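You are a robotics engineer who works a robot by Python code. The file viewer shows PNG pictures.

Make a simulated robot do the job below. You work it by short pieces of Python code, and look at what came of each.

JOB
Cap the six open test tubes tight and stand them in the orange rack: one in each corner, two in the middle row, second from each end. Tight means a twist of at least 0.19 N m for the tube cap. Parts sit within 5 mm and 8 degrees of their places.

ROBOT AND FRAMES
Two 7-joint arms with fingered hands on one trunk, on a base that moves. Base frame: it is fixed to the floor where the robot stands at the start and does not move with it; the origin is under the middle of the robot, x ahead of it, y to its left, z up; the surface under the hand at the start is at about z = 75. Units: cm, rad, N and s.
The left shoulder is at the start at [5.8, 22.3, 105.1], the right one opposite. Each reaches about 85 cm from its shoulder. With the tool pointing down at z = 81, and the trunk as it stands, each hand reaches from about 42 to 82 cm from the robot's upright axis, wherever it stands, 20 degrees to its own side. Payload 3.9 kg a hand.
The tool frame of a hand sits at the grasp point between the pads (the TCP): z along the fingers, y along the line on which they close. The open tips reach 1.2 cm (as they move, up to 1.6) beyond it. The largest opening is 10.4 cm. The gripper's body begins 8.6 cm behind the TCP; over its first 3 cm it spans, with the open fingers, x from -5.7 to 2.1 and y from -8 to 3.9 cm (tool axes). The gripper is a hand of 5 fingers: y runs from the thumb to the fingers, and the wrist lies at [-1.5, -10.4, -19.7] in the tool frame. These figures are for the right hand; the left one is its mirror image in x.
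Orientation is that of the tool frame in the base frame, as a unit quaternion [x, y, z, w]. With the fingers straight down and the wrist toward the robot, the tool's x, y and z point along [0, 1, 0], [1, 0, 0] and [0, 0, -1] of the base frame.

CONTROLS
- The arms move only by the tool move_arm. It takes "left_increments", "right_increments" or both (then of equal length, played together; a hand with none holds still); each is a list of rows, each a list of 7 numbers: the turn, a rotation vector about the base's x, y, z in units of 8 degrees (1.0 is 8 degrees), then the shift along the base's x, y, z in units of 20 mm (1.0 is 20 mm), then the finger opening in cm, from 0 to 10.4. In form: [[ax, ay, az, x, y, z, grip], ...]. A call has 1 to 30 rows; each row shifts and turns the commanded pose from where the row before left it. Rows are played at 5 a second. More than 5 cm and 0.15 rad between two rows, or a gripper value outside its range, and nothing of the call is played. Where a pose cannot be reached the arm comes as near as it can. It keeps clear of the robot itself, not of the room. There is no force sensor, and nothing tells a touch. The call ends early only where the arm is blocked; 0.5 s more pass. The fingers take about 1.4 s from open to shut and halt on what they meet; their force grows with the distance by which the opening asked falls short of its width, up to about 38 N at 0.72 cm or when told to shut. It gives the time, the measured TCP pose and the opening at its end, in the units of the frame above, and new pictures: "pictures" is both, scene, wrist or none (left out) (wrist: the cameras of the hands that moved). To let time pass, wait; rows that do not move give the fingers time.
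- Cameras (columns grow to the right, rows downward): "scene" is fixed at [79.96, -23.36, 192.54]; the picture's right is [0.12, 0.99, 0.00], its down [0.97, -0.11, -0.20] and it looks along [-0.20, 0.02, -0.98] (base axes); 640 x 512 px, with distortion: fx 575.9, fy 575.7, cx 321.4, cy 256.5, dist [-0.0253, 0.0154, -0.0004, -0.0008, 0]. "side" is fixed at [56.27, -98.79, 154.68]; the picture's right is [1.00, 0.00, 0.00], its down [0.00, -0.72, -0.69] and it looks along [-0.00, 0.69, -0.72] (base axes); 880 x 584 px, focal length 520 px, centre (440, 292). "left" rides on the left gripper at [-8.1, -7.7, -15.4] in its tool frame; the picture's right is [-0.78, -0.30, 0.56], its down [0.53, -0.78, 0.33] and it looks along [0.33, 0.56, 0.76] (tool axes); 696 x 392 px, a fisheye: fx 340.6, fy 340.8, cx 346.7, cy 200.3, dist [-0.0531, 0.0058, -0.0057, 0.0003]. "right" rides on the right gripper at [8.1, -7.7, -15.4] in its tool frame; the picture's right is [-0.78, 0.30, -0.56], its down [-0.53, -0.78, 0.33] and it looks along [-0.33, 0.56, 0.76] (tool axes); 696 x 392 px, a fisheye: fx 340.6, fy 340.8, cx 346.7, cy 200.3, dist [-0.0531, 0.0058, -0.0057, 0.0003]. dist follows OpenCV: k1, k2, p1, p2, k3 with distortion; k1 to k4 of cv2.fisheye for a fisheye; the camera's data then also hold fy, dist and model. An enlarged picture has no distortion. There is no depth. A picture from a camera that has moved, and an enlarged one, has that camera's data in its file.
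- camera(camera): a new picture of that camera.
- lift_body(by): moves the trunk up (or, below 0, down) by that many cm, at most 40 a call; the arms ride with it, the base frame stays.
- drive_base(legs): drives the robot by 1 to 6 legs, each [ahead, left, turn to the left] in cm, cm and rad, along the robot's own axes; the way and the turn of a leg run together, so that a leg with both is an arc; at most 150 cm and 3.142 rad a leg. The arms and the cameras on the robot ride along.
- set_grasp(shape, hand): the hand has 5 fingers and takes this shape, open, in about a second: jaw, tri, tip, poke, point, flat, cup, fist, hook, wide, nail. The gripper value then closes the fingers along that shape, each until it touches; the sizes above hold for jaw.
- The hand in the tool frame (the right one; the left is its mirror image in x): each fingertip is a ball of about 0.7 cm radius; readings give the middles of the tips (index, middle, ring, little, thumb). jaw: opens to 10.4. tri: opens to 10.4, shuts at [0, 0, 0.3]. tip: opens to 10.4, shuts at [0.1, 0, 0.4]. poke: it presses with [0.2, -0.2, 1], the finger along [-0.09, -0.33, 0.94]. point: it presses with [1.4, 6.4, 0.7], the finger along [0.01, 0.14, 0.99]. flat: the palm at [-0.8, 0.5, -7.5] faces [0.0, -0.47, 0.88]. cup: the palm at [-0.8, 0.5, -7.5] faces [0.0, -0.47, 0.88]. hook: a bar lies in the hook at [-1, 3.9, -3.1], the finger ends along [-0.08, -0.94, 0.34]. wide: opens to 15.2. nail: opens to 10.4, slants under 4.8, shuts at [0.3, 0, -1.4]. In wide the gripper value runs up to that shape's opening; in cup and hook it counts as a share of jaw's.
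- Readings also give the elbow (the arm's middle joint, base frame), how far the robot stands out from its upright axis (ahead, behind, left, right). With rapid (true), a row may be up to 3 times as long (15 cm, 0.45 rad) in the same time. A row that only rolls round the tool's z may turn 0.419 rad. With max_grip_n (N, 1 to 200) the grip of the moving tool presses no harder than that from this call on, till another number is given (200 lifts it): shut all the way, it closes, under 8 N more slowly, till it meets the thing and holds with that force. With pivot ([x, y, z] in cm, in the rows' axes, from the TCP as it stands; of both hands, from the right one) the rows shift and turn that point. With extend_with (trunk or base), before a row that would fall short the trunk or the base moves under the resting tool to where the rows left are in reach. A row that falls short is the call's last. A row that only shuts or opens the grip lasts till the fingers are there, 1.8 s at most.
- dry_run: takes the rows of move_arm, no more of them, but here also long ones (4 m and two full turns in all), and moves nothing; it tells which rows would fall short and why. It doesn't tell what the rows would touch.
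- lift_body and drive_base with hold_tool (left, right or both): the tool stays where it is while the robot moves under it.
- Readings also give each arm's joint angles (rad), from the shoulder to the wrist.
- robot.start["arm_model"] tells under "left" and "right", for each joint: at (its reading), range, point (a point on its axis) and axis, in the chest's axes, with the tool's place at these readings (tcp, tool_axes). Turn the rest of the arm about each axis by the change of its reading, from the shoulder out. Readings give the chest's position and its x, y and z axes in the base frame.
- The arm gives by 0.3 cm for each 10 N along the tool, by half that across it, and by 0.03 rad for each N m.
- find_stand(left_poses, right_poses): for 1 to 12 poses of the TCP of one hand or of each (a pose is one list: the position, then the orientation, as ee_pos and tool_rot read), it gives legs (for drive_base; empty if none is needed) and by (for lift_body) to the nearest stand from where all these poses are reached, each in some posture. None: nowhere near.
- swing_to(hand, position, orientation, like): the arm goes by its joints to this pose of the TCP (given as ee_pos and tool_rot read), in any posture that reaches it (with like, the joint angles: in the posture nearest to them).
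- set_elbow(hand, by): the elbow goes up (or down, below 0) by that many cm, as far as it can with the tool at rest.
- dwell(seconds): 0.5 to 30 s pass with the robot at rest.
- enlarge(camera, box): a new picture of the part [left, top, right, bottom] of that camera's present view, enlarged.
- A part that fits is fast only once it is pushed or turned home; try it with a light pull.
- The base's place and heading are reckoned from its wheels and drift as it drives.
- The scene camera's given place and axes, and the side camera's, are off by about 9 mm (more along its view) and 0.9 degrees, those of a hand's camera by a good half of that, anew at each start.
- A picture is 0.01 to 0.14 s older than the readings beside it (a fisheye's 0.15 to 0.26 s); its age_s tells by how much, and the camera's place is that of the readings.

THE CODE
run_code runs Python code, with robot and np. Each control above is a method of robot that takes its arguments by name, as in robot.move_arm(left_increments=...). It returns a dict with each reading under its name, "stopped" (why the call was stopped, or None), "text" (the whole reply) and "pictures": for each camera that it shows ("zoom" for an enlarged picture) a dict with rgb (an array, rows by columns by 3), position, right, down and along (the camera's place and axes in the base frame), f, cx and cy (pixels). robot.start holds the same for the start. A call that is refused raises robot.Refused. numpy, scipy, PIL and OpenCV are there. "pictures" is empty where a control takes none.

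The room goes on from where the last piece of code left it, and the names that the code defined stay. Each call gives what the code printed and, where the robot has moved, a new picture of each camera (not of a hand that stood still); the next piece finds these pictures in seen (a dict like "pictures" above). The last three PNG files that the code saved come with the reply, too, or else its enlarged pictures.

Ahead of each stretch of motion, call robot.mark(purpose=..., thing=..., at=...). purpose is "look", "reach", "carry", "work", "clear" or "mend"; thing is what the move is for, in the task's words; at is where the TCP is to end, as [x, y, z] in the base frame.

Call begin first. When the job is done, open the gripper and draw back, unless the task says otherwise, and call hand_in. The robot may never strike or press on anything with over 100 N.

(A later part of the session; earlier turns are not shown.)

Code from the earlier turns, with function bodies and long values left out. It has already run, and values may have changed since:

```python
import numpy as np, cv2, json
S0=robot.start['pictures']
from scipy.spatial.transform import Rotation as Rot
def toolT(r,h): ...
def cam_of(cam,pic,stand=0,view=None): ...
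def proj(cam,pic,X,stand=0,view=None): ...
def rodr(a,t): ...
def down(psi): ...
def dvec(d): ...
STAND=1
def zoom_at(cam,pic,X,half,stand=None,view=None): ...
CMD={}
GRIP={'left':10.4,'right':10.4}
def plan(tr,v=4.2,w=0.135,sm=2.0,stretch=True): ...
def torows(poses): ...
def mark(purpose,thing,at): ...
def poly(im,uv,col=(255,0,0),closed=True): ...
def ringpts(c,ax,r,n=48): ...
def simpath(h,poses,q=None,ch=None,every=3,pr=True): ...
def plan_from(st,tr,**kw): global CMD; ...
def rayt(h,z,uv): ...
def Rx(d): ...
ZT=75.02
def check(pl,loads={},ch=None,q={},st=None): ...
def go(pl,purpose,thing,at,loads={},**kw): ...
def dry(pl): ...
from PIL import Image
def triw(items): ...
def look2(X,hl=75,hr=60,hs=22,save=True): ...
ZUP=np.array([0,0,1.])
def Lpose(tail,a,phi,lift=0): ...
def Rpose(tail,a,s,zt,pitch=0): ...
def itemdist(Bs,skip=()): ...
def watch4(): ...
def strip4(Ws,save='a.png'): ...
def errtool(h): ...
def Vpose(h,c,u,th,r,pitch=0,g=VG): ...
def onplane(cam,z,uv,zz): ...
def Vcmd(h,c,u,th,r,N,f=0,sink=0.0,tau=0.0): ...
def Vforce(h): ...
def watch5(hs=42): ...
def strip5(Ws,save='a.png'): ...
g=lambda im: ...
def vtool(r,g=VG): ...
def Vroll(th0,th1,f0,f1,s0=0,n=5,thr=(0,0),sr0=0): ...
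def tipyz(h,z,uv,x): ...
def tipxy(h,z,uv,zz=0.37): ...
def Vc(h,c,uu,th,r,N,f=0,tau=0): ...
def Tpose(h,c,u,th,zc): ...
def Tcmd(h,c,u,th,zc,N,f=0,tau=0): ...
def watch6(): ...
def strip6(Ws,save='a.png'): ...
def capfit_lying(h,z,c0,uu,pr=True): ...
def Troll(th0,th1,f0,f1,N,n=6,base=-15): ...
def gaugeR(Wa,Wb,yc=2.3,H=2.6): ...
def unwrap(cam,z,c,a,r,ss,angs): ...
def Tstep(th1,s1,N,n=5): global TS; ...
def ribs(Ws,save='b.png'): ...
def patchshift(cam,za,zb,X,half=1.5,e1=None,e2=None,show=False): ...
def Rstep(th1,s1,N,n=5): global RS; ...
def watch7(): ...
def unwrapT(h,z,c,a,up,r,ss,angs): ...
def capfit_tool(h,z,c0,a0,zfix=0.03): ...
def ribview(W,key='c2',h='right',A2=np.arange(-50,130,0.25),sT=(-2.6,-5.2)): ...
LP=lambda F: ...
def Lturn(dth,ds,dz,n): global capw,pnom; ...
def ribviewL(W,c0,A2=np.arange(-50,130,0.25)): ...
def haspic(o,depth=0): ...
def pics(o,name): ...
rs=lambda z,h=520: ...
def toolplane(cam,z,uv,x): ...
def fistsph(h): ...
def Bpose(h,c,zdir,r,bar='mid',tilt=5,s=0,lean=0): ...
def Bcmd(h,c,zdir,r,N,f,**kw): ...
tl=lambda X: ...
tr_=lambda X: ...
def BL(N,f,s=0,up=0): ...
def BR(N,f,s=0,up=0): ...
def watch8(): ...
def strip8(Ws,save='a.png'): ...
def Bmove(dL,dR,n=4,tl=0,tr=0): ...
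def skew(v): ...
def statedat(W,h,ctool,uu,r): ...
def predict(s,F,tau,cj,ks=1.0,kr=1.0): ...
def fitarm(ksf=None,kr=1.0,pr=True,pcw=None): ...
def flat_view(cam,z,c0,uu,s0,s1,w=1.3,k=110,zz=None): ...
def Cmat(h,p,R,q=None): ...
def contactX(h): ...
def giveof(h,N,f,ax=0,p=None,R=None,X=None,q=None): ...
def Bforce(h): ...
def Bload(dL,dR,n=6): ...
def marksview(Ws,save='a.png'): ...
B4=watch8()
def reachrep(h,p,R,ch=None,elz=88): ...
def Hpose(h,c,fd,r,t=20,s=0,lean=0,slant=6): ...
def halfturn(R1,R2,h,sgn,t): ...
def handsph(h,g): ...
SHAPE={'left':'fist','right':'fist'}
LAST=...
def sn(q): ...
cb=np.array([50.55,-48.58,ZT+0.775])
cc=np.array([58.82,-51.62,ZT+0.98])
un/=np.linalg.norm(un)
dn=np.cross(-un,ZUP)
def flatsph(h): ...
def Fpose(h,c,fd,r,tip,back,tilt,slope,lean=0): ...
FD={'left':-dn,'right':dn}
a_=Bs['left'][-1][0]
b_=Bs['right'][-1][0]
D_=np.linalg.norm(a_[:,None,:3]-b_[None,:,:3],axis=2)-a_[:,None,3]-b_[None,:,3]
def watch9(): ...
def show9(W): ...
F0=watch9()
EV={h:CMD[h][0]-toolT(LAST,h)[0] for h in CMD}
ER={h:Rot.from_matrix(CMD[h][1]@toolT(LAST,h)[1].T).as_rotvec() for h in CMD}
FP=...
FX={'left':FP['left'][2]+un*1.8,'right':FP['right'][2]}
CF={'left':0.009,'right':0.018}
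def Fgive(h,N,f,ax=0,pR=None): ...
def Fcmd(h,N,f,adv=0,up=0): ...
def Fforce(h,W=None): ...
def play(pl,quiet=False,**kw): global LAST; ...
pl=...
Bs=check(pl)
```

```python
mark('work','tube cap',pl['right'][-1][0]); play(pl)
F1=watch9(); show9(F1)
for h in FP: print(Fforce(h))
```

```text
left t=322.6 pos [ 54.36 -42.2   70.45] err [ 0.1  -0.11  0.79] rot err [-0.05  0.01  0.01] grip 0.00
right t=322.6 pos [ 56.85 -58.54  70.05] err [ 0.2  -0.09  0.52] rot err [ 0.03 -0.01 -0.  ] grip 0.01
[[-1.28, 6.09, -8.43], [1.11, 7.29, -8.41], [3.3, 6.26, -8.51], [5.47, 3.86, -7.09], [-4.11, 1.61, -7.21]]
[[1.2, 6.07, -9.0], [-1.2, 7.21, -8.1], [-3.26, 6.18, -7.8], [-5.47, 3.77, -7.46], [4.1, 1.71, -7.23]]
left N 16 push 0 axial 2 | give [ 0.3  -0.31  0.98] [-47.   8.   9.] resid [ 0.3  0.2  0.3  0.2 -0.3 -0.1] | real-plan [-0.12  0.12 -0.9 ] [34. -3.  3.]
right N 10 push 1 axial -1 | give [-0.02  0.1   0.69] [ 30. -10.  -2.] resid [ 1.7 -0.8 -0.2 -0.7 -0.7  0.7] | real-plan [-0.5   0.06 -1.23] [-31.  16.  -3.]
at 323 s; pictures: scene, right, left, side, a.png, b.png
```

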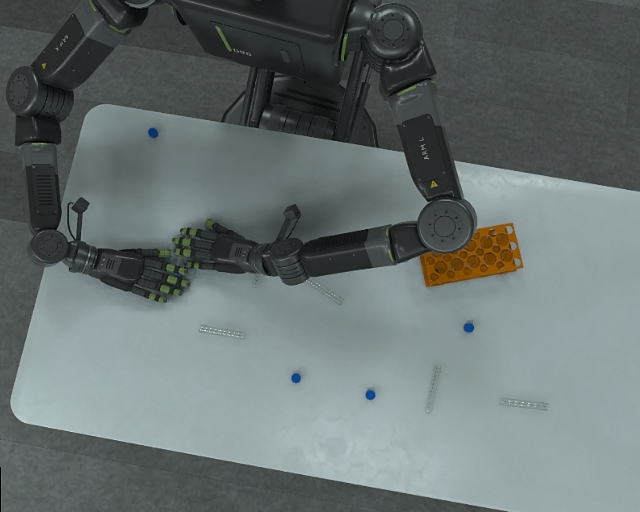

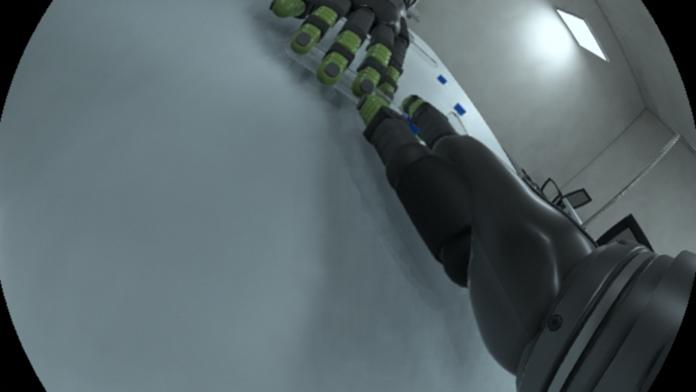

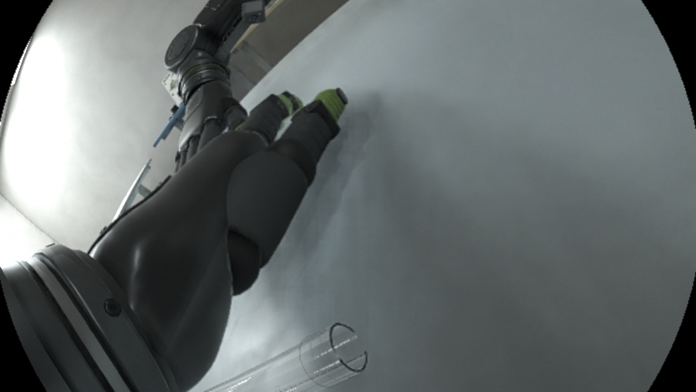

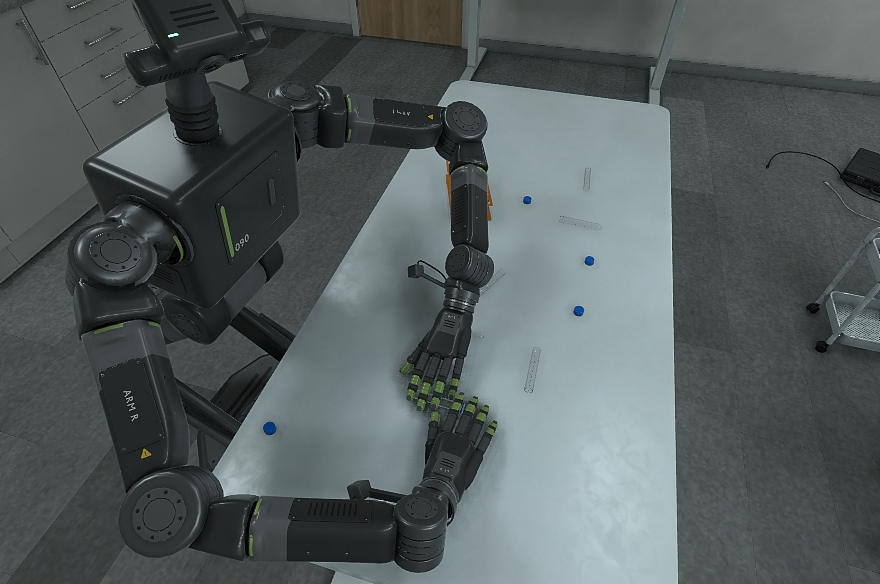

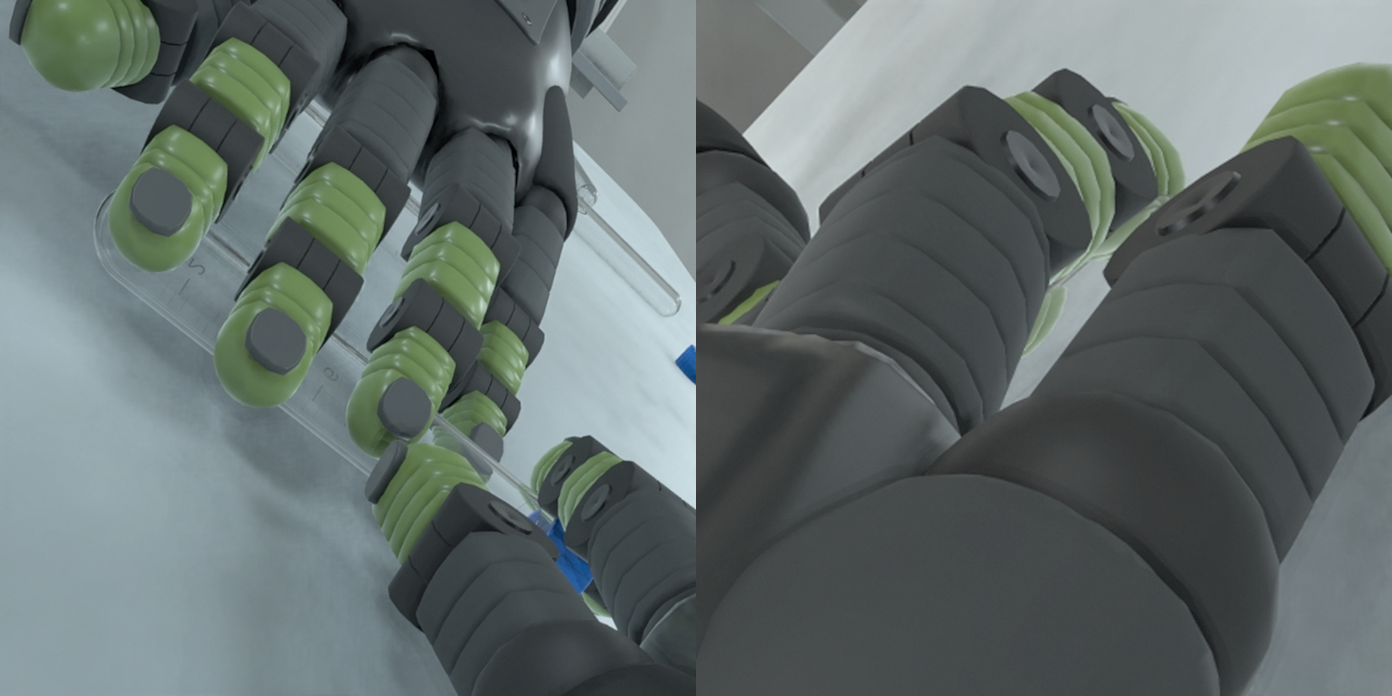

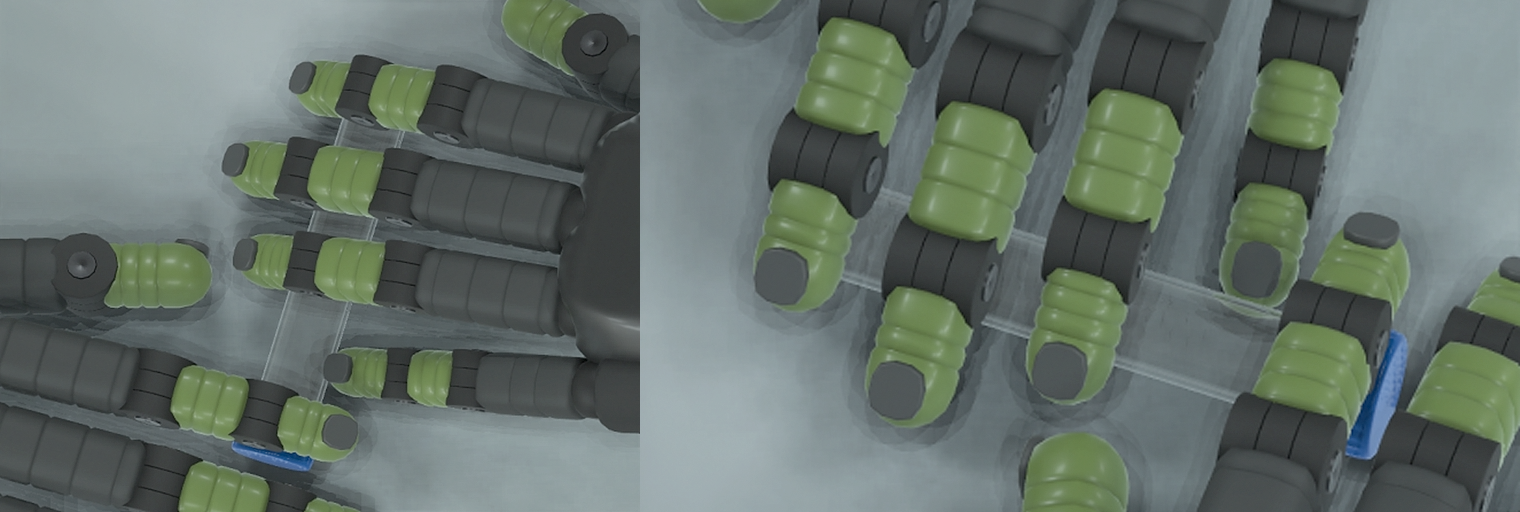

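```python
LINK=np.array([-0.95,1.8,-2.85]); LR=0.8
def Kpose(h,c,fd,r,t=20,s=0.3,lean=0,slant=6):
    """fist, palm down, fingers toward fd; the back of the middle finger's middle link rests on the cylinder with slope t (low side ahead)"""
    psi=np.degrees(np.arctan2(fd[1],fd[0])); sg=1 if h=='right' else -1; sl=np.radians(slant); ax=np.array([0,np.cos(sl),np.sin(sl)])
    R=down(psi)@Rx(t-slant)@rodr(ax,np.radians(lean*sg)); n=ZUP*np.cos(np.radians(t))+fd*np.sin(np.radians(t))
    return c+n*(r+LR)-R@(LINK*[sg,1,1]+ax*s),R,c+n*r
cc=cc+dn*0.1
KP={'left':Kpose('left',cb+un*0.5,-dn,0.775),'right':Kpose('right',cc-[0.2,0.05,0],dn,0.98,lean=25)}
for h in KP:
    p,R,X=KP[h]; S=fistsph(h); W_=p+S[:,:3]@R.T; d_=np.linalg.norm(np.cross(W_-cb,(cc-cb)/np.linalg.norm(cc-cb)),axis=1)-S[:,3]-0.775; al=(W_-cb)@un; ok=(al>-0.8)&(al<9.6)
    print(h,p,'table',(W_[:,2]-S[:,3]-ZT).min().round(2),'tube',[(int(i),d_[i].round(2)) for i in np.where(ok&(d_<0.9))[0]],reachrep(h,p,R))
up={h:(toolT(LAST,h)[0]*[1,1,0]+[0,0,79.0]+FD[h]*1.5,Rot.from_rotvec(Rot.from_matrix(KP[h][1]@FP[h][1].T).as_rotvec()*0.4).as_matrix()@FP[h][1]) for h in KP}
pl=plan({h:[Fcmd(h,0,0)+(3,),(Fcmd(h,0,0)[0]+ZUP*2.0,FP[h][1],None,1),up[h]+(None,)] for h in KP},sm=1.5); Bs=check(pl); itemdist(Bs)
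SHAPE={'left':'fist','right':'fist'}
pl2=plan_from(up,{h:[(KP[h][0]+ZUP*1.6,KP[h][1],None)] for h in KP},sm=1.5); Bs=check(pl2,q={h:simpath(h,pl[h],pr=False)[-1][0] for h in pl}); itemdist(Bs); SHAPE={'left':'flat','right':'flat'}
```

```text
left [ 50.88 -46.38  75.05] table 0.63 tube [(12, np.float64(0.3)), (13, np.float64(0.3)), (14, np.float64(-0.01)), (15, np.float64(0.74)), (20, np.float64(0.53)), (21, np.float64(0.53)), (22, np.float64(0.64))]  [00 m 0.66 q [ 1.54  0.26 -1.6   1.67  1.42 -1.11 -0.12] el [ 59. -12.  99.]] [01 m 0.19 q [ 2.15 -0.02 -2.37  1.67 -0.86  0.41  2.74] el [ 55. -20. 117.]]
right [ 56.   -52.6   76.09] table 1.38 tube [(12, np.float64(0.38)), (13, np.float64(0.38)), (14, np.float64(0.21)), (32, np.float64(0.75))]  [00 m 0.67 q [ 1.66  0.43 -1.76  1.18  2.15 -1.34 -0.76] el [ 34. -70. 103.]] [01 m 0.66 q [ 1.71  0.42 -1.86  1.18 -0.91  1.3   2.35] el [ 34. -70. 104.]]
left: arm-table 6.4 hand-table -1.6 rack 10.7(row 4) joint margin 0.51(j3) maxdq 0.20 ikerr 0.000 end q [ 1.91  0.49 -2.05  1.83  2.   -0.43 -0.53] elbow [ 60.  -4. 110.]
right: arm-table 5.2 hand-table -1.2 rack 46.6(row 8) joint margin 0.65(j6) maxdq 0.17 ikerr 0.000 end q [ 1.32  0.66 -1.14  1.29  1.97 -1.36 -1.02] elbow [ 27. -74.  95.]
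left-right clearance [ 0.1  0.1  0.1  0.1  0.1  0.2  0.6  0.1 -0.5]
left to loose parts 0.8 (row 0)
right to loose parts 7.5 (row 3)
left: arm-table 17.9 hand-table 2.2 rack 23.2(row 0) joint margin 0.38(j3) maxdq 0.12 ikerr 0.000 end q [ 2.05  0.1  -2.18  1.68  1.98 -0.59 -0.21] elbow [ 58. -16. 114.]
right: arm-table 13.4 hand-table 3.0 rack 47.3(row 5) joint margin 0.46(j6) maxdq 0.11 ikerr 0.000 end q [ 1.46  0.44 -1.35  1.19  1.85 -1.55 -0.66] elbow [ 33. -70.  98.]
left-right clearance [ 6.7  5.9  3.8  1.5  0.2 -0.1]
left to loose parts 7.8 (row 0)
right to loose parts 8.7 (row 5)
at 323 s; pictures: none, as the robot has not moved
```

```python
def Kclear(KP,c_tail,c_cap):
    Ws={}; u_=(c_cap-c_tail)/np.linalg.norm(c_cap-c_tail); s=''
    for h in KP:
        p,R,X=KP[h]; S=fistsph(h); W_=p+S[:,:3]@R.T; Ws[h]=np.c_[W_,S[:,3]]; al=np.clip((W_-c_tail)@u_,0,9.3); d_=np.linalg.norm(W_-c_tail-al[:,None]*u_,axis=1)-S[:,3]-np.where(al>8.2,0.98,0.775)
        s+='%s table %.2f near %s | '%(h,(W_[:,2]-S[:,3]-ZT).min(),[(int(i),float(d_[i].round(2))) for i in np.where(d_<0.7)[0]])
    a_,b_=Ws['left'],Ws['right']; D_=np.linalg.norm(a_[:,None,:3]-b_[None,:,:3],axis=2)-a_[:,None,3]-b_[None,:,3]; i,j=np.unravel_index(D_.argmin(),D_.shape)
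    return s+'gap %.2f (%d,%d)'%(D_.min(),i,j)
for lL,lR,a0 in((0,25,0.5),(0,25,0.15),(0,30,0.15),(5,25,0.15),(-4,25,0.15),(18,25,-1.3)):
    K_={'left':Kpose('left',cb+un*a0,-dn,0.775,lean=lL),'right':Kpose('right',cc,dn,0.98,lean=lR)}; print(lL,lR,a0,Kclear(K_,cb,cc))
```

```text
0 25 0.5 left table 0.63 near [(12, 0.3), (13, 0.3), (14, -0.01), (20, 0.53), (21, 0.53), (22, 0.64)] | right table 1.38 near [(12, 0.26), (13, 0.26), (14, 0.02), (20, 0.26), (21, 0.26), (22, 0.36)] | gap 0.02 (28,35)
0 25 0.15 left table 0.63 near [(12, 0.3), (13, 0.3), (14, 0.0), (20, 0.54), (21, 0.54), (22, 0.64)] | right table 1.38 near [(12, 0.26), (13, 0.26), (14, 0.02), (20, 0.26), (21, 0.26), (22, 0.36)] | gap 0.33 (28,35)
0 30 0.15 left table 0.63 near [(12, 0.3), (13, 0.3), (14, 0.0), (20, 0.54), (21, 0.54), (22, 0.64)] | right table 1.23 near [(12, 0.26), (13, 0.26), (14, 0.02), (20, 0.13), (21, 0.13), (22, 0.24)] | gap 0.32 (28,35)
5 25 0.15 left table 0.88 near [(12, 0.3), (13, 0.3), (14, 0.0), (20, 0.39), (21, 0.39), (22, 0.51)] | right table 1.38 near [(12, 0.26), (13, 0.26), (14, 0.02), (20, 0.26), (21, 0.26), (22, 0.36)] | gap 0.17 (27,35)
-4 25 0.15 left table 0.43 near [(12, 0.3), (13, 0.3), (14, -0.0), (20, 0.65), (21, 0.65)] | right table 1.38 near [(12, 0.26), (13, 0.26), (14, 0.02), (20, 0.26), (21, 0.26), (22, 0.36)] | gap 0.46 (28,35)
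18 25 -1.3 left table 1.02 near [(12, 0.7), (13, 0.7), (14, 0.5), (20, 0.01), (21, 0.01), (22, 0.2), (28, 0.54), (29, 0.54)] | right table 1.38 near [(12, 0.26), (13, 0.26), (14, 0.02), (20, 0.26), (21, 0.26), (22, 0.36)] | gap 0.66 (24,37)
at 323 s; pictures: none, as the robot has not moved
```

```python
KP={'left':Kpose('left',cb+un*0.2,-dn,0.775),'right':Kpose('right',cc-[0.1,0.03,0],dn,0.98,lean=25)}
up={h:(toolT(LAST,h)[0]*[1,1,0]+[0,0,79.0]-FD[h]*0.3+un*(0.9 if h=='right' else -0.9),Rot.from_rotvec(Rot.from_matrix(KP[h][1]@FP[h][1].T).as_rotvec()*0.4).as_matrix()@FP[h][1]) for h in KP}
pl=plan({h:[Fcmd(h,0,0)+(3,),(Fcmd(h,0,0)[0]+ZUP*2.0,FP[h][1],None,1),up[h]+(None,)] for h in KP},sm=1.5); Bs=check(pl)
mark('work','tube cap',KP['right'][0]); play(pl)
for h in('left','right'):
    LAST=robot.set_grasp(shape='fist',hand=h); GRIP[h]=0.0; SHAPE[h]='fist'
r_=robot.camera(camera='right')['pictures']['right']; print(LAST['left_fingertips'],LAST['right_fingertips'])
Z=look2((cc+cb)/2+ZUP*1,hl=90,hr=90,hs=24)
```

```text
left: arm-table 6.4 hand-table -1.6 rack 10.7(row 4) joint margin 0.50(j3) maxdq 0.20 ikerr 0.000 end q [ 1.93  0.55 -2.07  1.89  1.98 -0.43 -0.53] elbow [ 60.  -3. 110.]
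right: arm-table 5.2 hand-table -1.2 rack 48.2(row 0) joint margin 0.61(j6) maxdq 0.15 ikerr 0.000 end q [ 1.33  0.66 -1.13  1.23  1.99 -1.4  -1.08] elbow [ 27. -74.  95.]
left-right clearance [0.1 0.1 0.1 0.1 0.1 0.4 1.3 2.5 2.6]
left t=324.9 pos [ 53.51 -41.35  78.67] err [-0.11  0.26 -0.33] rot err [-0.  0. -0.] grip 9.61
right t=324.9 pos [ 57.56 -59.36  78.86] err [-0.03 -0.23 -0.14] rot err [ 0.  0. -0.] grip 9.61
[[-0.49, -0.65, -5.77], [1.03, -0.73, -5.77], [2.5, -1.0, -6.25], [3.69, -1.01, -6.61], [-2.09, 1.88, -1.97]] [[0.52, -0.61, -5.33], [-1.01, -0.7, -5.51], [-2.53, -1.0, -5.95], [-3.58, -0.98, -6.1], [2.01, 2.22, -2.02]]
at 327 s; pictures: scene, right, left, side, a.png, b.png
```

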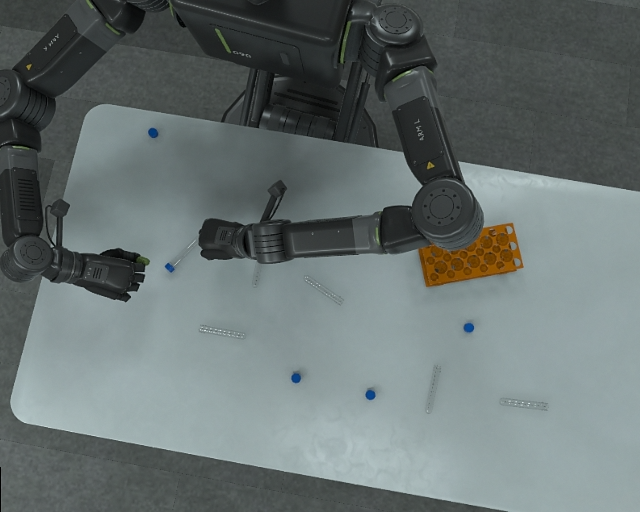

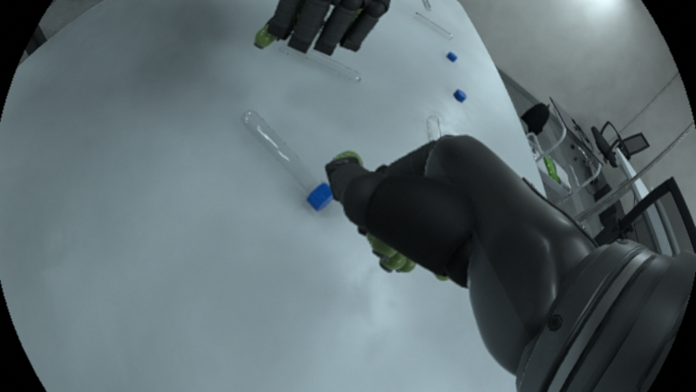

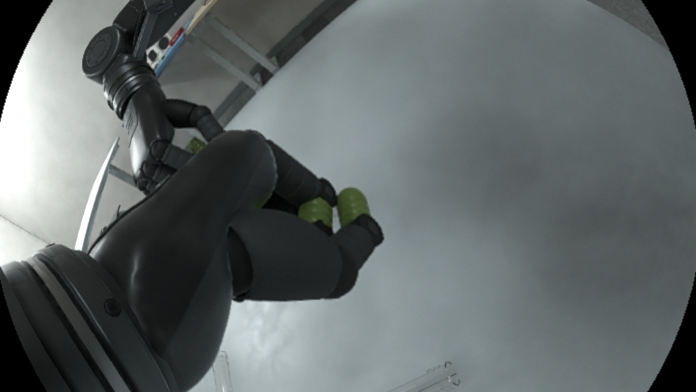

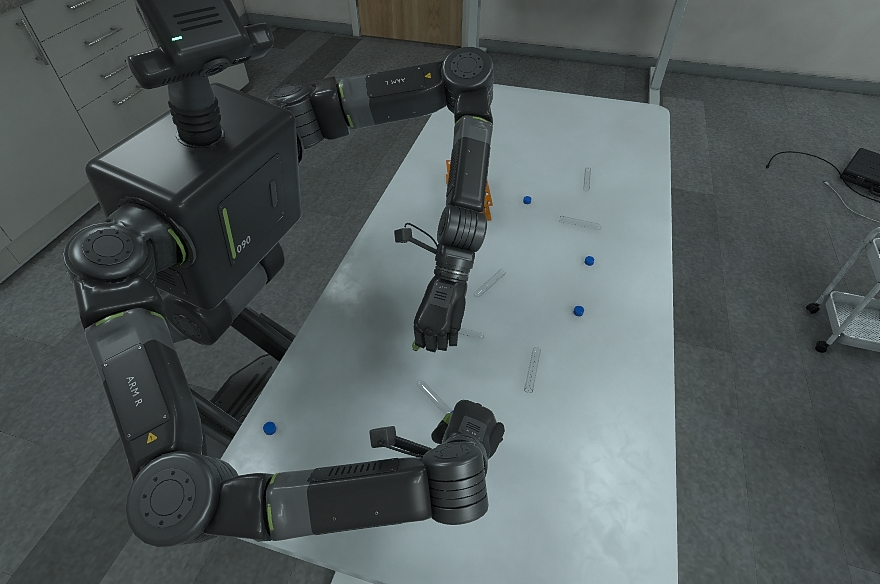

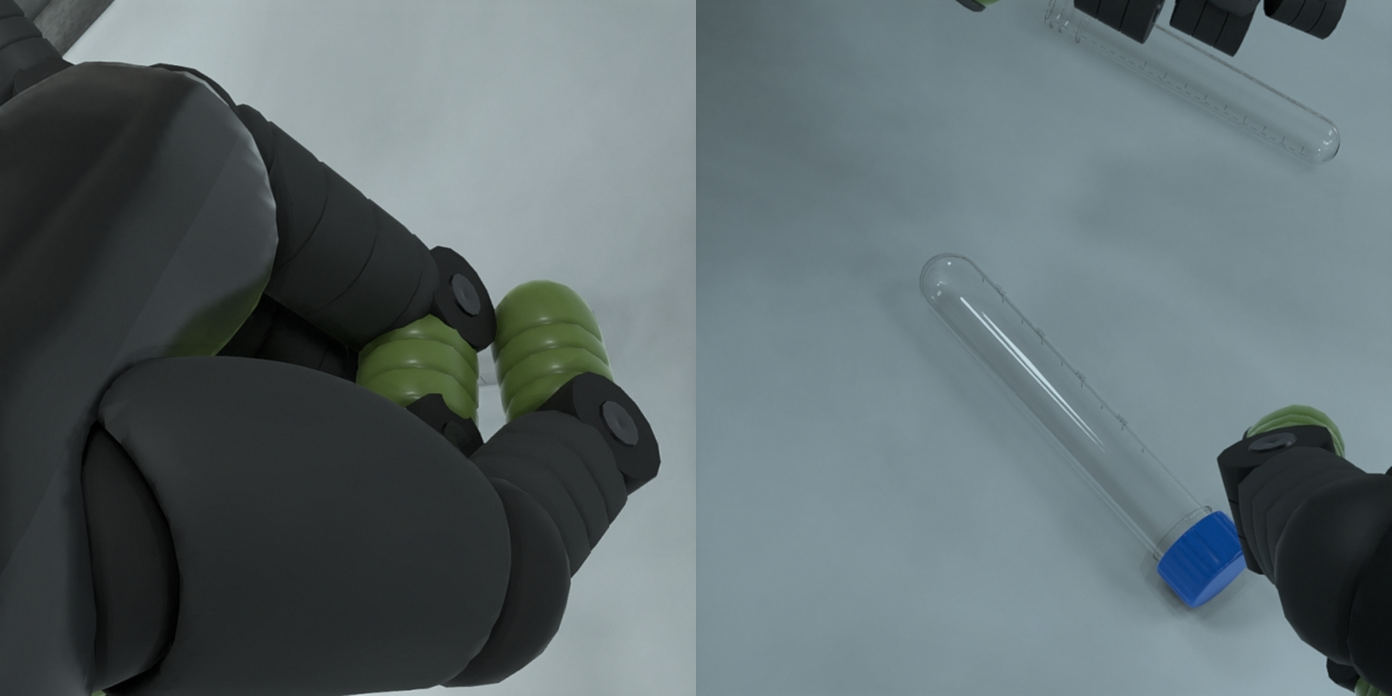

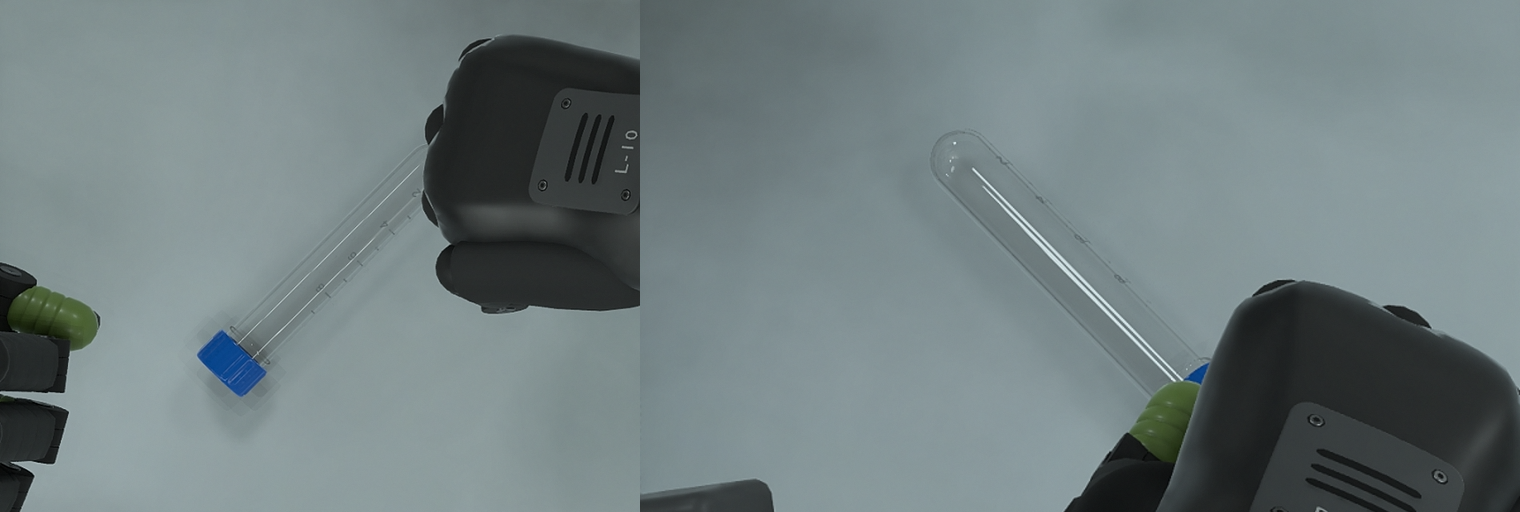

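```python
b1=onplane('right',Z['right'],(949-696,282),ZT+0.775); b2=onplane('side',Z['side'],(960-640,159+36),ZT+0.775); print(b1,b2)
c2,a2,im2=capfit_lying('right',Z['right'],onplane('right',Z['right'],(1203-696,558),ZT+0.98),dvec(-47))
c3,a3,im3=capfit_lying('scene',Z['scene'],onplane('scene',Z['scene'],(233,364),ZT+0.98),dvec(-47))
cb=b2*0.6+b1*0.4; cc=c3.copy(); un=(cc-cb)*[1,1,0]; print(np.linalg.norm(un)); un/=np.linalg.norm(un); dn=np.cross(-un,ZUP); FD={'left':-dn,'right':dn}; print(np.degrees(np.arctan2(un[1],un[0])))
KP={'left':Kpose('left',cb+un*0.2,-dn,0.775),'right':Kpose('right',cc,dn,0.98,lean=25)}
for h in KP: print(h,reachrep(h,*KP[h][:2]))
# left index knuckles from its own camera
p_,R_=toolT(LAST,'left')
def tplane(h,z,uv,x):
    o,d_=rayt(h,z,uv); return (o+d_*(x-o[0])/d_[0]).round(2)
print('index PIP disc',tplane('left',Z['left'],(465,294),-1.5),'thumb IP disc',tplane('left',Z['left'],(620,423),-2.9),'index link back',tplane('left',Z['left'],(478,370),-0.7),tplane('left',Z['left'],(358,362),-0.7),'DIP',tplane('left',Z['left'],(453,436),-1.35))
pl=plan({h:[(KP[h][0]+ZUP*2.6-FD[h]*1.0,KP[h][1],None),(KP[h][0]+ZUP*0.9,KP[h][1],None)] for h in KP},sm=1.5); Bs=check(pl); itemdist(Bs); print(dry(pl)['text'][:100])
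```

```text
[ 51.94 -46.82  75.8 ] [ 51.83 -46.76  75.79]
right cap [ 57.72 -53.56  75.99] dir -51.2 cost 6.3
scene cap [ 57.58 -53.45  75.99] dir -48.4 cost 2.1
8.781282759596596
-49.45603686610552
left  [00 m 0.66 q [ 1.55  0.26 -1.58  1.56  1.68 -1.22 -0.8 ] el [ 60. -12.  99.]] [01 m 0.66 q [ 1.61  0.26 -1.66  1.56 -1.4   1.16  2.33] el [ 60. -12. 101.]]
right  [00 m 0.88 q [ 1.62  0.67 -1.68  1.5   1.97 -1.07 -0.2 ] el [ 28. -75. 101.]] [01 m 0.28 q [ 1.94  0.57 -2.2   1.5  -0.73  0.82  2.73] el [ 31. -73. 110.]] [10 m -0.05 q [-1.2   2.58  0.94  1.5   2.41 -0.82 -0.41] el [ 31. -73. 110.]] [11 m -0.05 q [-1.2   2.58  0.94  1.5  -0.73  0.82  2.73] el [ 31. -73. 110.]]
index PIP disc [-1.5   2.66 -2.66] thumb IP disc [-2.9  -0.48 -2.52] index link back [-0.7   2.22 -1.53] [-0.7   1.18 -4.63] DIP [-1.35 -0.19 -4.02]
left: arm-table 17.9 hand-table 1.5 rack 22.5(row 0) joint margin 0.51(j3) maxdq 0.10 ikerr 0.000 end q [ 1.88  0.2  -1.99  1.56  2.06 -0.91 -0.9 ] elbow [ 60. -14. 109.]
right: arm-table 13.4 hand-table 2.3 rack 48.5(row 8) joint margin 0.62(j6) maxdq 0.16 ikerr 0.000 end q [ 1.41  0.66 -1.33  1.5   1.76 -1.27 -0.13] elbow [ 28. -74.  97.]
left-right clearance [10.7 10.1  8.6  6.9  5.   3.2  1.5  0.5  0.3]
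left to loose parts 6.6 (row 0)
right to loose parts 11.1 (row 8)
rows 8 | every row is in reach
every row is in reach
left fingertips at the last pose, as now bent (base frame): [[51.8, -44.8, 81.
at 327 s; pictures: scene, side
```

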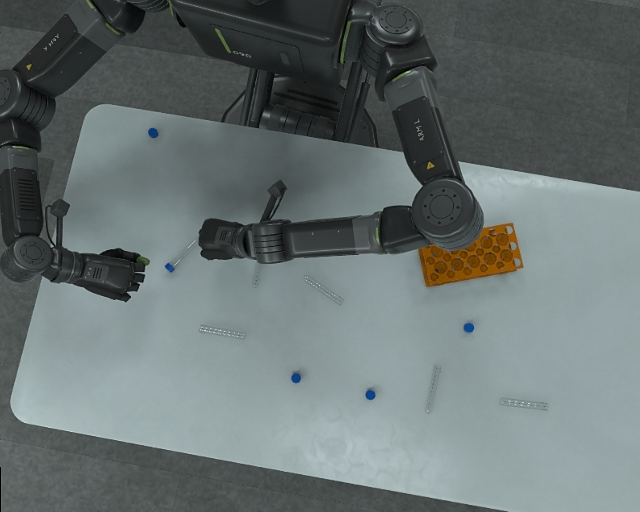

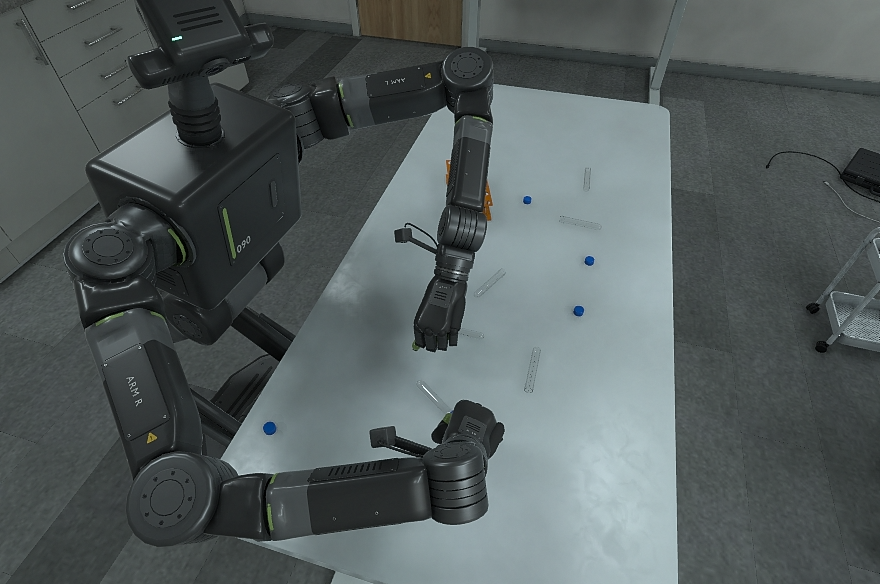

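```python
mark('work','tube cap',KP['right'][0]); play(pl)
def watchK():
    o={'rd':LAST,'cmd':dict(CMD),'R':robot.camera(camera='right')['pictures']['right'],'L':robot.camera(camera='left')['pictures']['left']}
    m=(cb+cc)/2; o['r']=zoom_at('right',o['R'],m+ZUP*0.5,115); o['l']=zoom_at('left',o['L'],m+ZUP*0.5,100); o['side']=zoom_at('side',S0['side'],m+ZUP,26); o['scene']=zoom_at('scene',S0['scene'],m+ZUP,30)
    print(LAST['left_fingertips'],LAST['right_fingertips']); return o
K0=watchK(); show9(K0)
```

```text
left t=328.8 pos [ 52.85 -44.73  75.85] err [-0.19  0.06 -0.1 ] rot err [-0.   -0.    0.01] grip 0.00
right t=328.8 pos [ 54.69 -53.21  76.92] err [-0.08 -0.16 -0.06] rot err [0. 0. 0.] grip 0.01
[[-0.49, -0.65, -5.77], [1.03, -0.73, -5.77], [2.48, -0.95, -6.34], [3.65, -0.92, -6.72], [-2.09, 1.88, -1.97]] [[0.44, -0.59, -5.83], [-1.01, -0.71, -5.86], [-2.49, -0.87, -6.36], [-3.66, -0.96, -6.59], [1.87, 1.83, -1.92]]
at 329 s; pictures: scene, right, left, side, a.png, b.png
```

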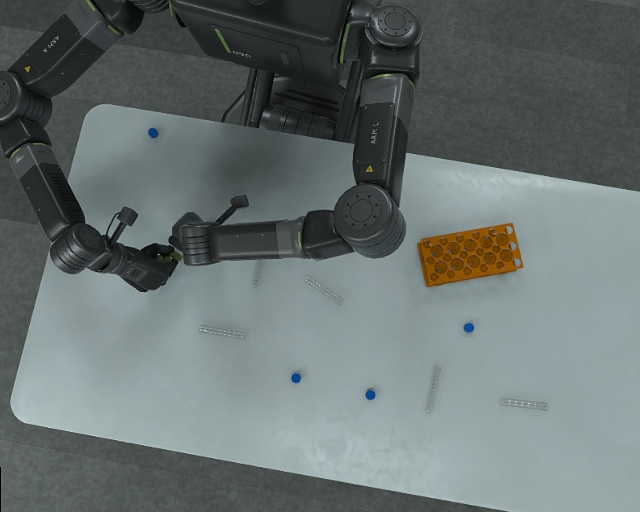

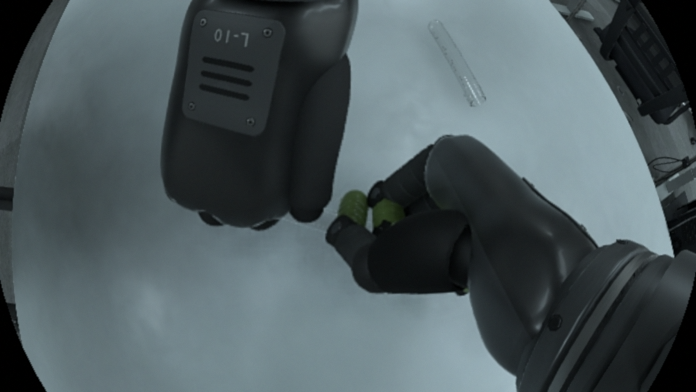

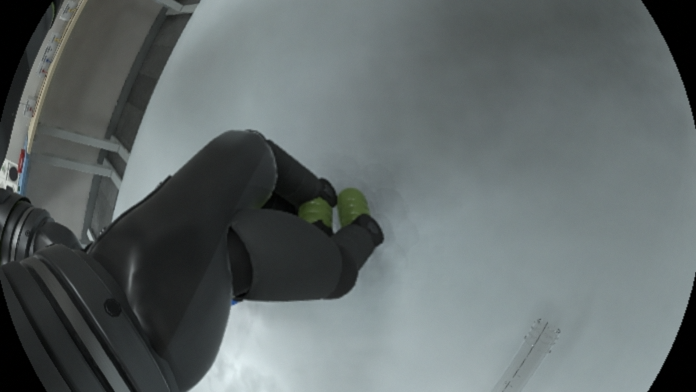

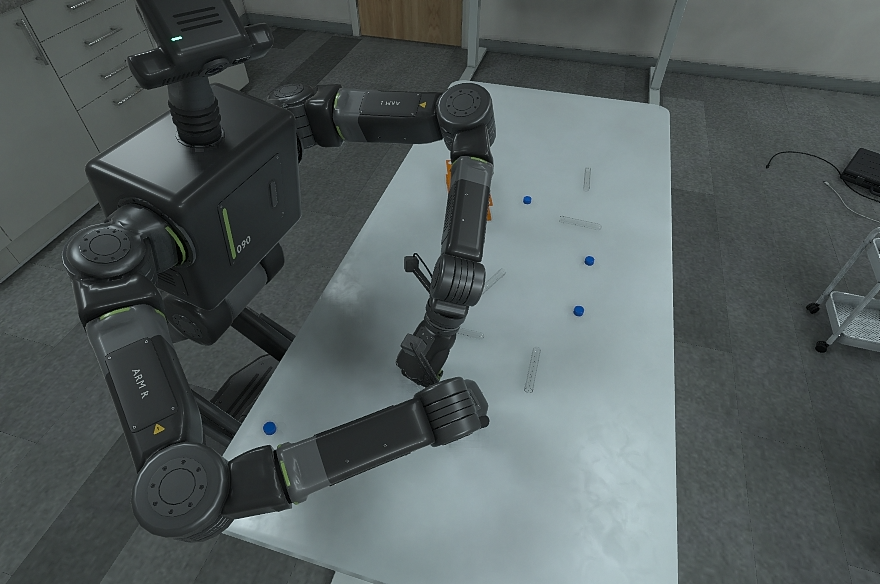

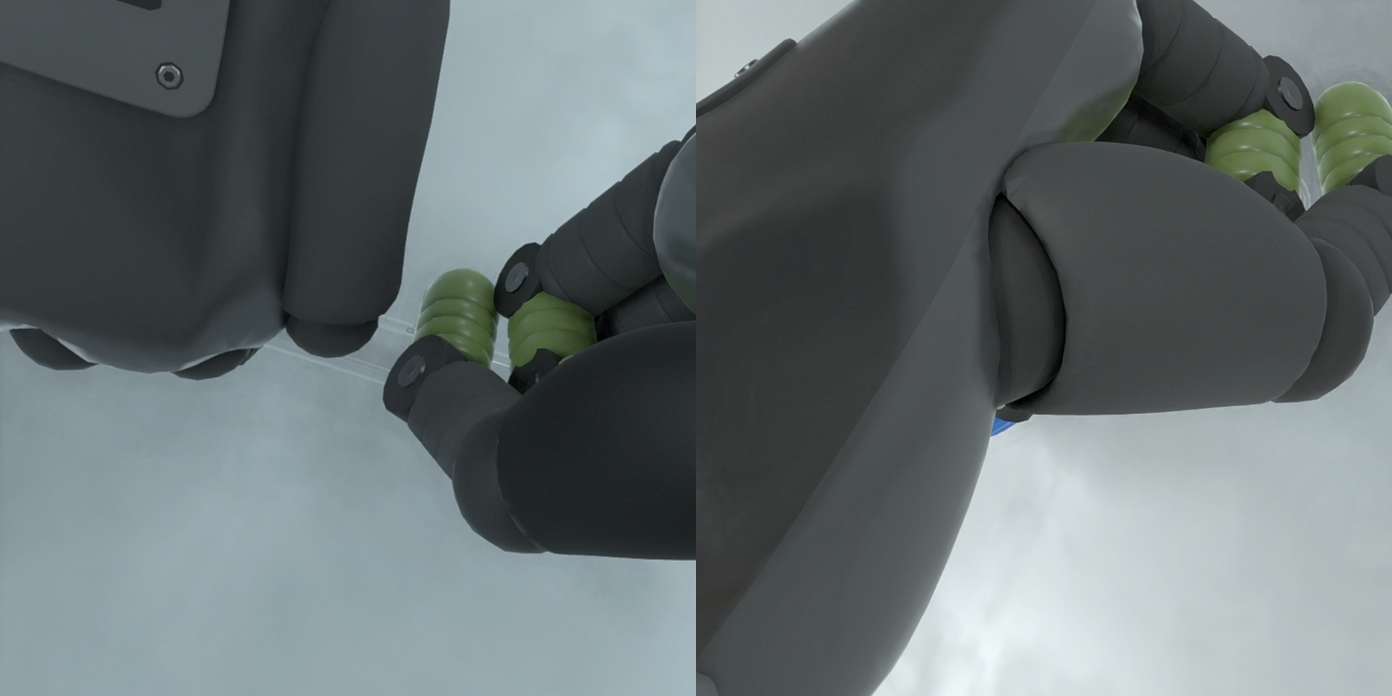

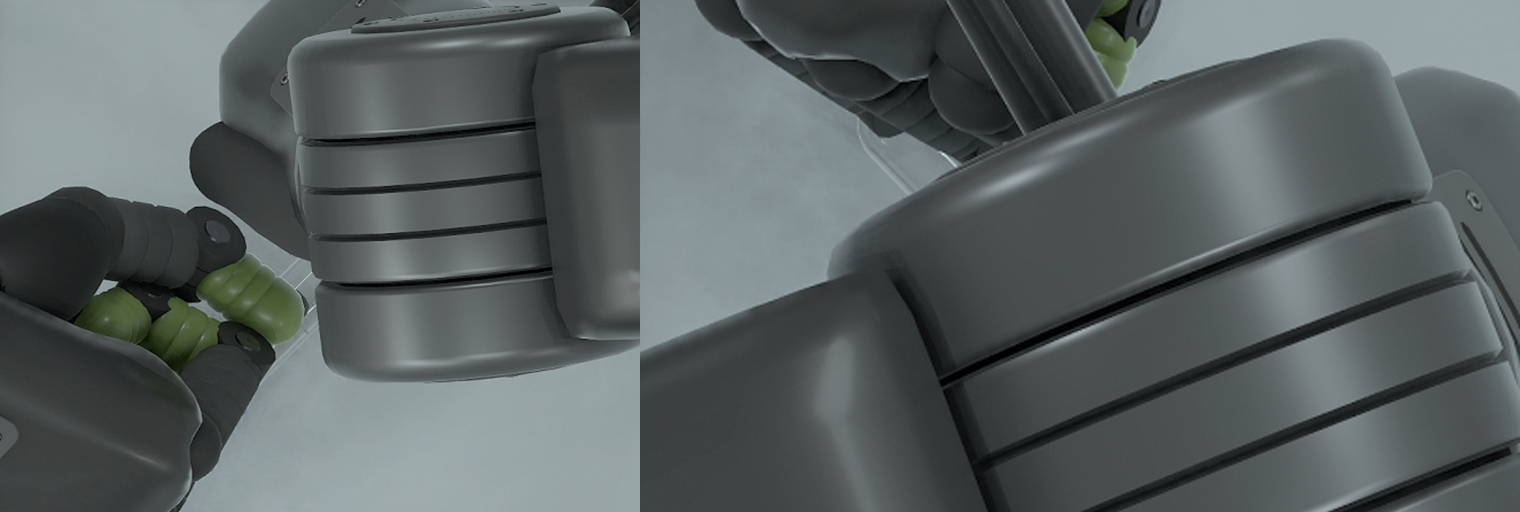

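```python
import io,contextlib
def quiet(f,*a,**k):
    with contextlib.redirect_stdout(io.StringIO()): return f(*a,**k)
p_,R_=toolT(B4['rd'],'left'); ks=880/700; kr=696/700
obs={'idx PIP':((368,888),(255,478)),'idx DIP':((402,815),(172,545)),'mid PIP':((428,988),(213,323)),'mid DIP':((457,886),(95,500)),'ring PIP':((506,1068),(124,203)),'ring DIP':((527,975),(12,352))}
KN={}
for k,(a_,b_) in obs.items():
    X=quiet(triw,[('side',B4['side'],np.array([a_[0],a_[1]-700])*ks),('right',B4['r'],np.array(b_)*kr)]); KN[k]=R_.T@(X-p_); print(k,KN[k])
for k,a_,b_ in(('idx tip',(455,757),(60,610)),('mid tip',(503,800),(10,560))):
    X=quiet(triw,[('side',B4['side'],np.array([a_[0],a_[1]-700])*ks),('right',B4['r'],np.array(b_)*kr)]); print(k,R_.T@(X-p_))
ims=[]
for cam,key,box in(('right','r',(0,100,380,696)),('side','side',(380,0,800,560))):
    z=B4[key]; im=cv2.resize(g(z['rgb']),None,fx=2,fy=2,interpolation=cv2.INTER_CUBIC)
    for k,q in KN.items():
        for e in(-0.68,0.68): poly(im,proj(cam,z,ringpts(p_+R_@(q+[e,0,0]),R_[:,0],0.72),STAND)*2)
    for t in B4['rd']['left_fingertips'][:3]:
        o_=cam_of(cam,z,STAND,None)[0]; X=p_+R_@np.array(t); poly(im,proj(cam,z,ringpts(X,(X-o_)/np.linalg.norm(X-o_),0.7),STAND)*2,(255,255,0))
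    ims.append(im[box[1]*2:box[1]*2+1120,box[0]*2:box[2]*2])
Image.fromarray(np.hstack(ims)).save('a.png')
p2,R2=toolT(K0['rd'],'right')
for k,a_,b_ in(('R idx PIP disc',(240,345),(517,278)),('R thumb IP disc',(218,232),(412,371)),('R idx DIP disc',(152,297),(533,372))):
    X=quiet(triw,[('scene',K0['scene'],a_),('right',K0['r'],b_)]); print(k,R2.T@(X-p2))
```

```text
idx PIP [ 4.13 -0.09 -3.97]
idx DIP [ 3.82 -1.13 -4.98]
mid PIP [ 2.79  1.74 -3.39]
mid DIP [ 2.37 -2.07 -4.27]
ring PIP [ 0.99  2.12 -2.96]
ring DIP [ 0.85 -0.84 -3.94]
idx tip [ 3.14 -2.26 -5.93]
mid tip [ 2.25 -2.03 -5.79]
R idx PIP disc [ 1.5   2.16 -3.67]
R thumb IP disc [ 2.43 -0.16 -2.47]
R idx DIP disc [ 1.11 -0.02 -4.48]
at 329 s; pictures: a.png
```

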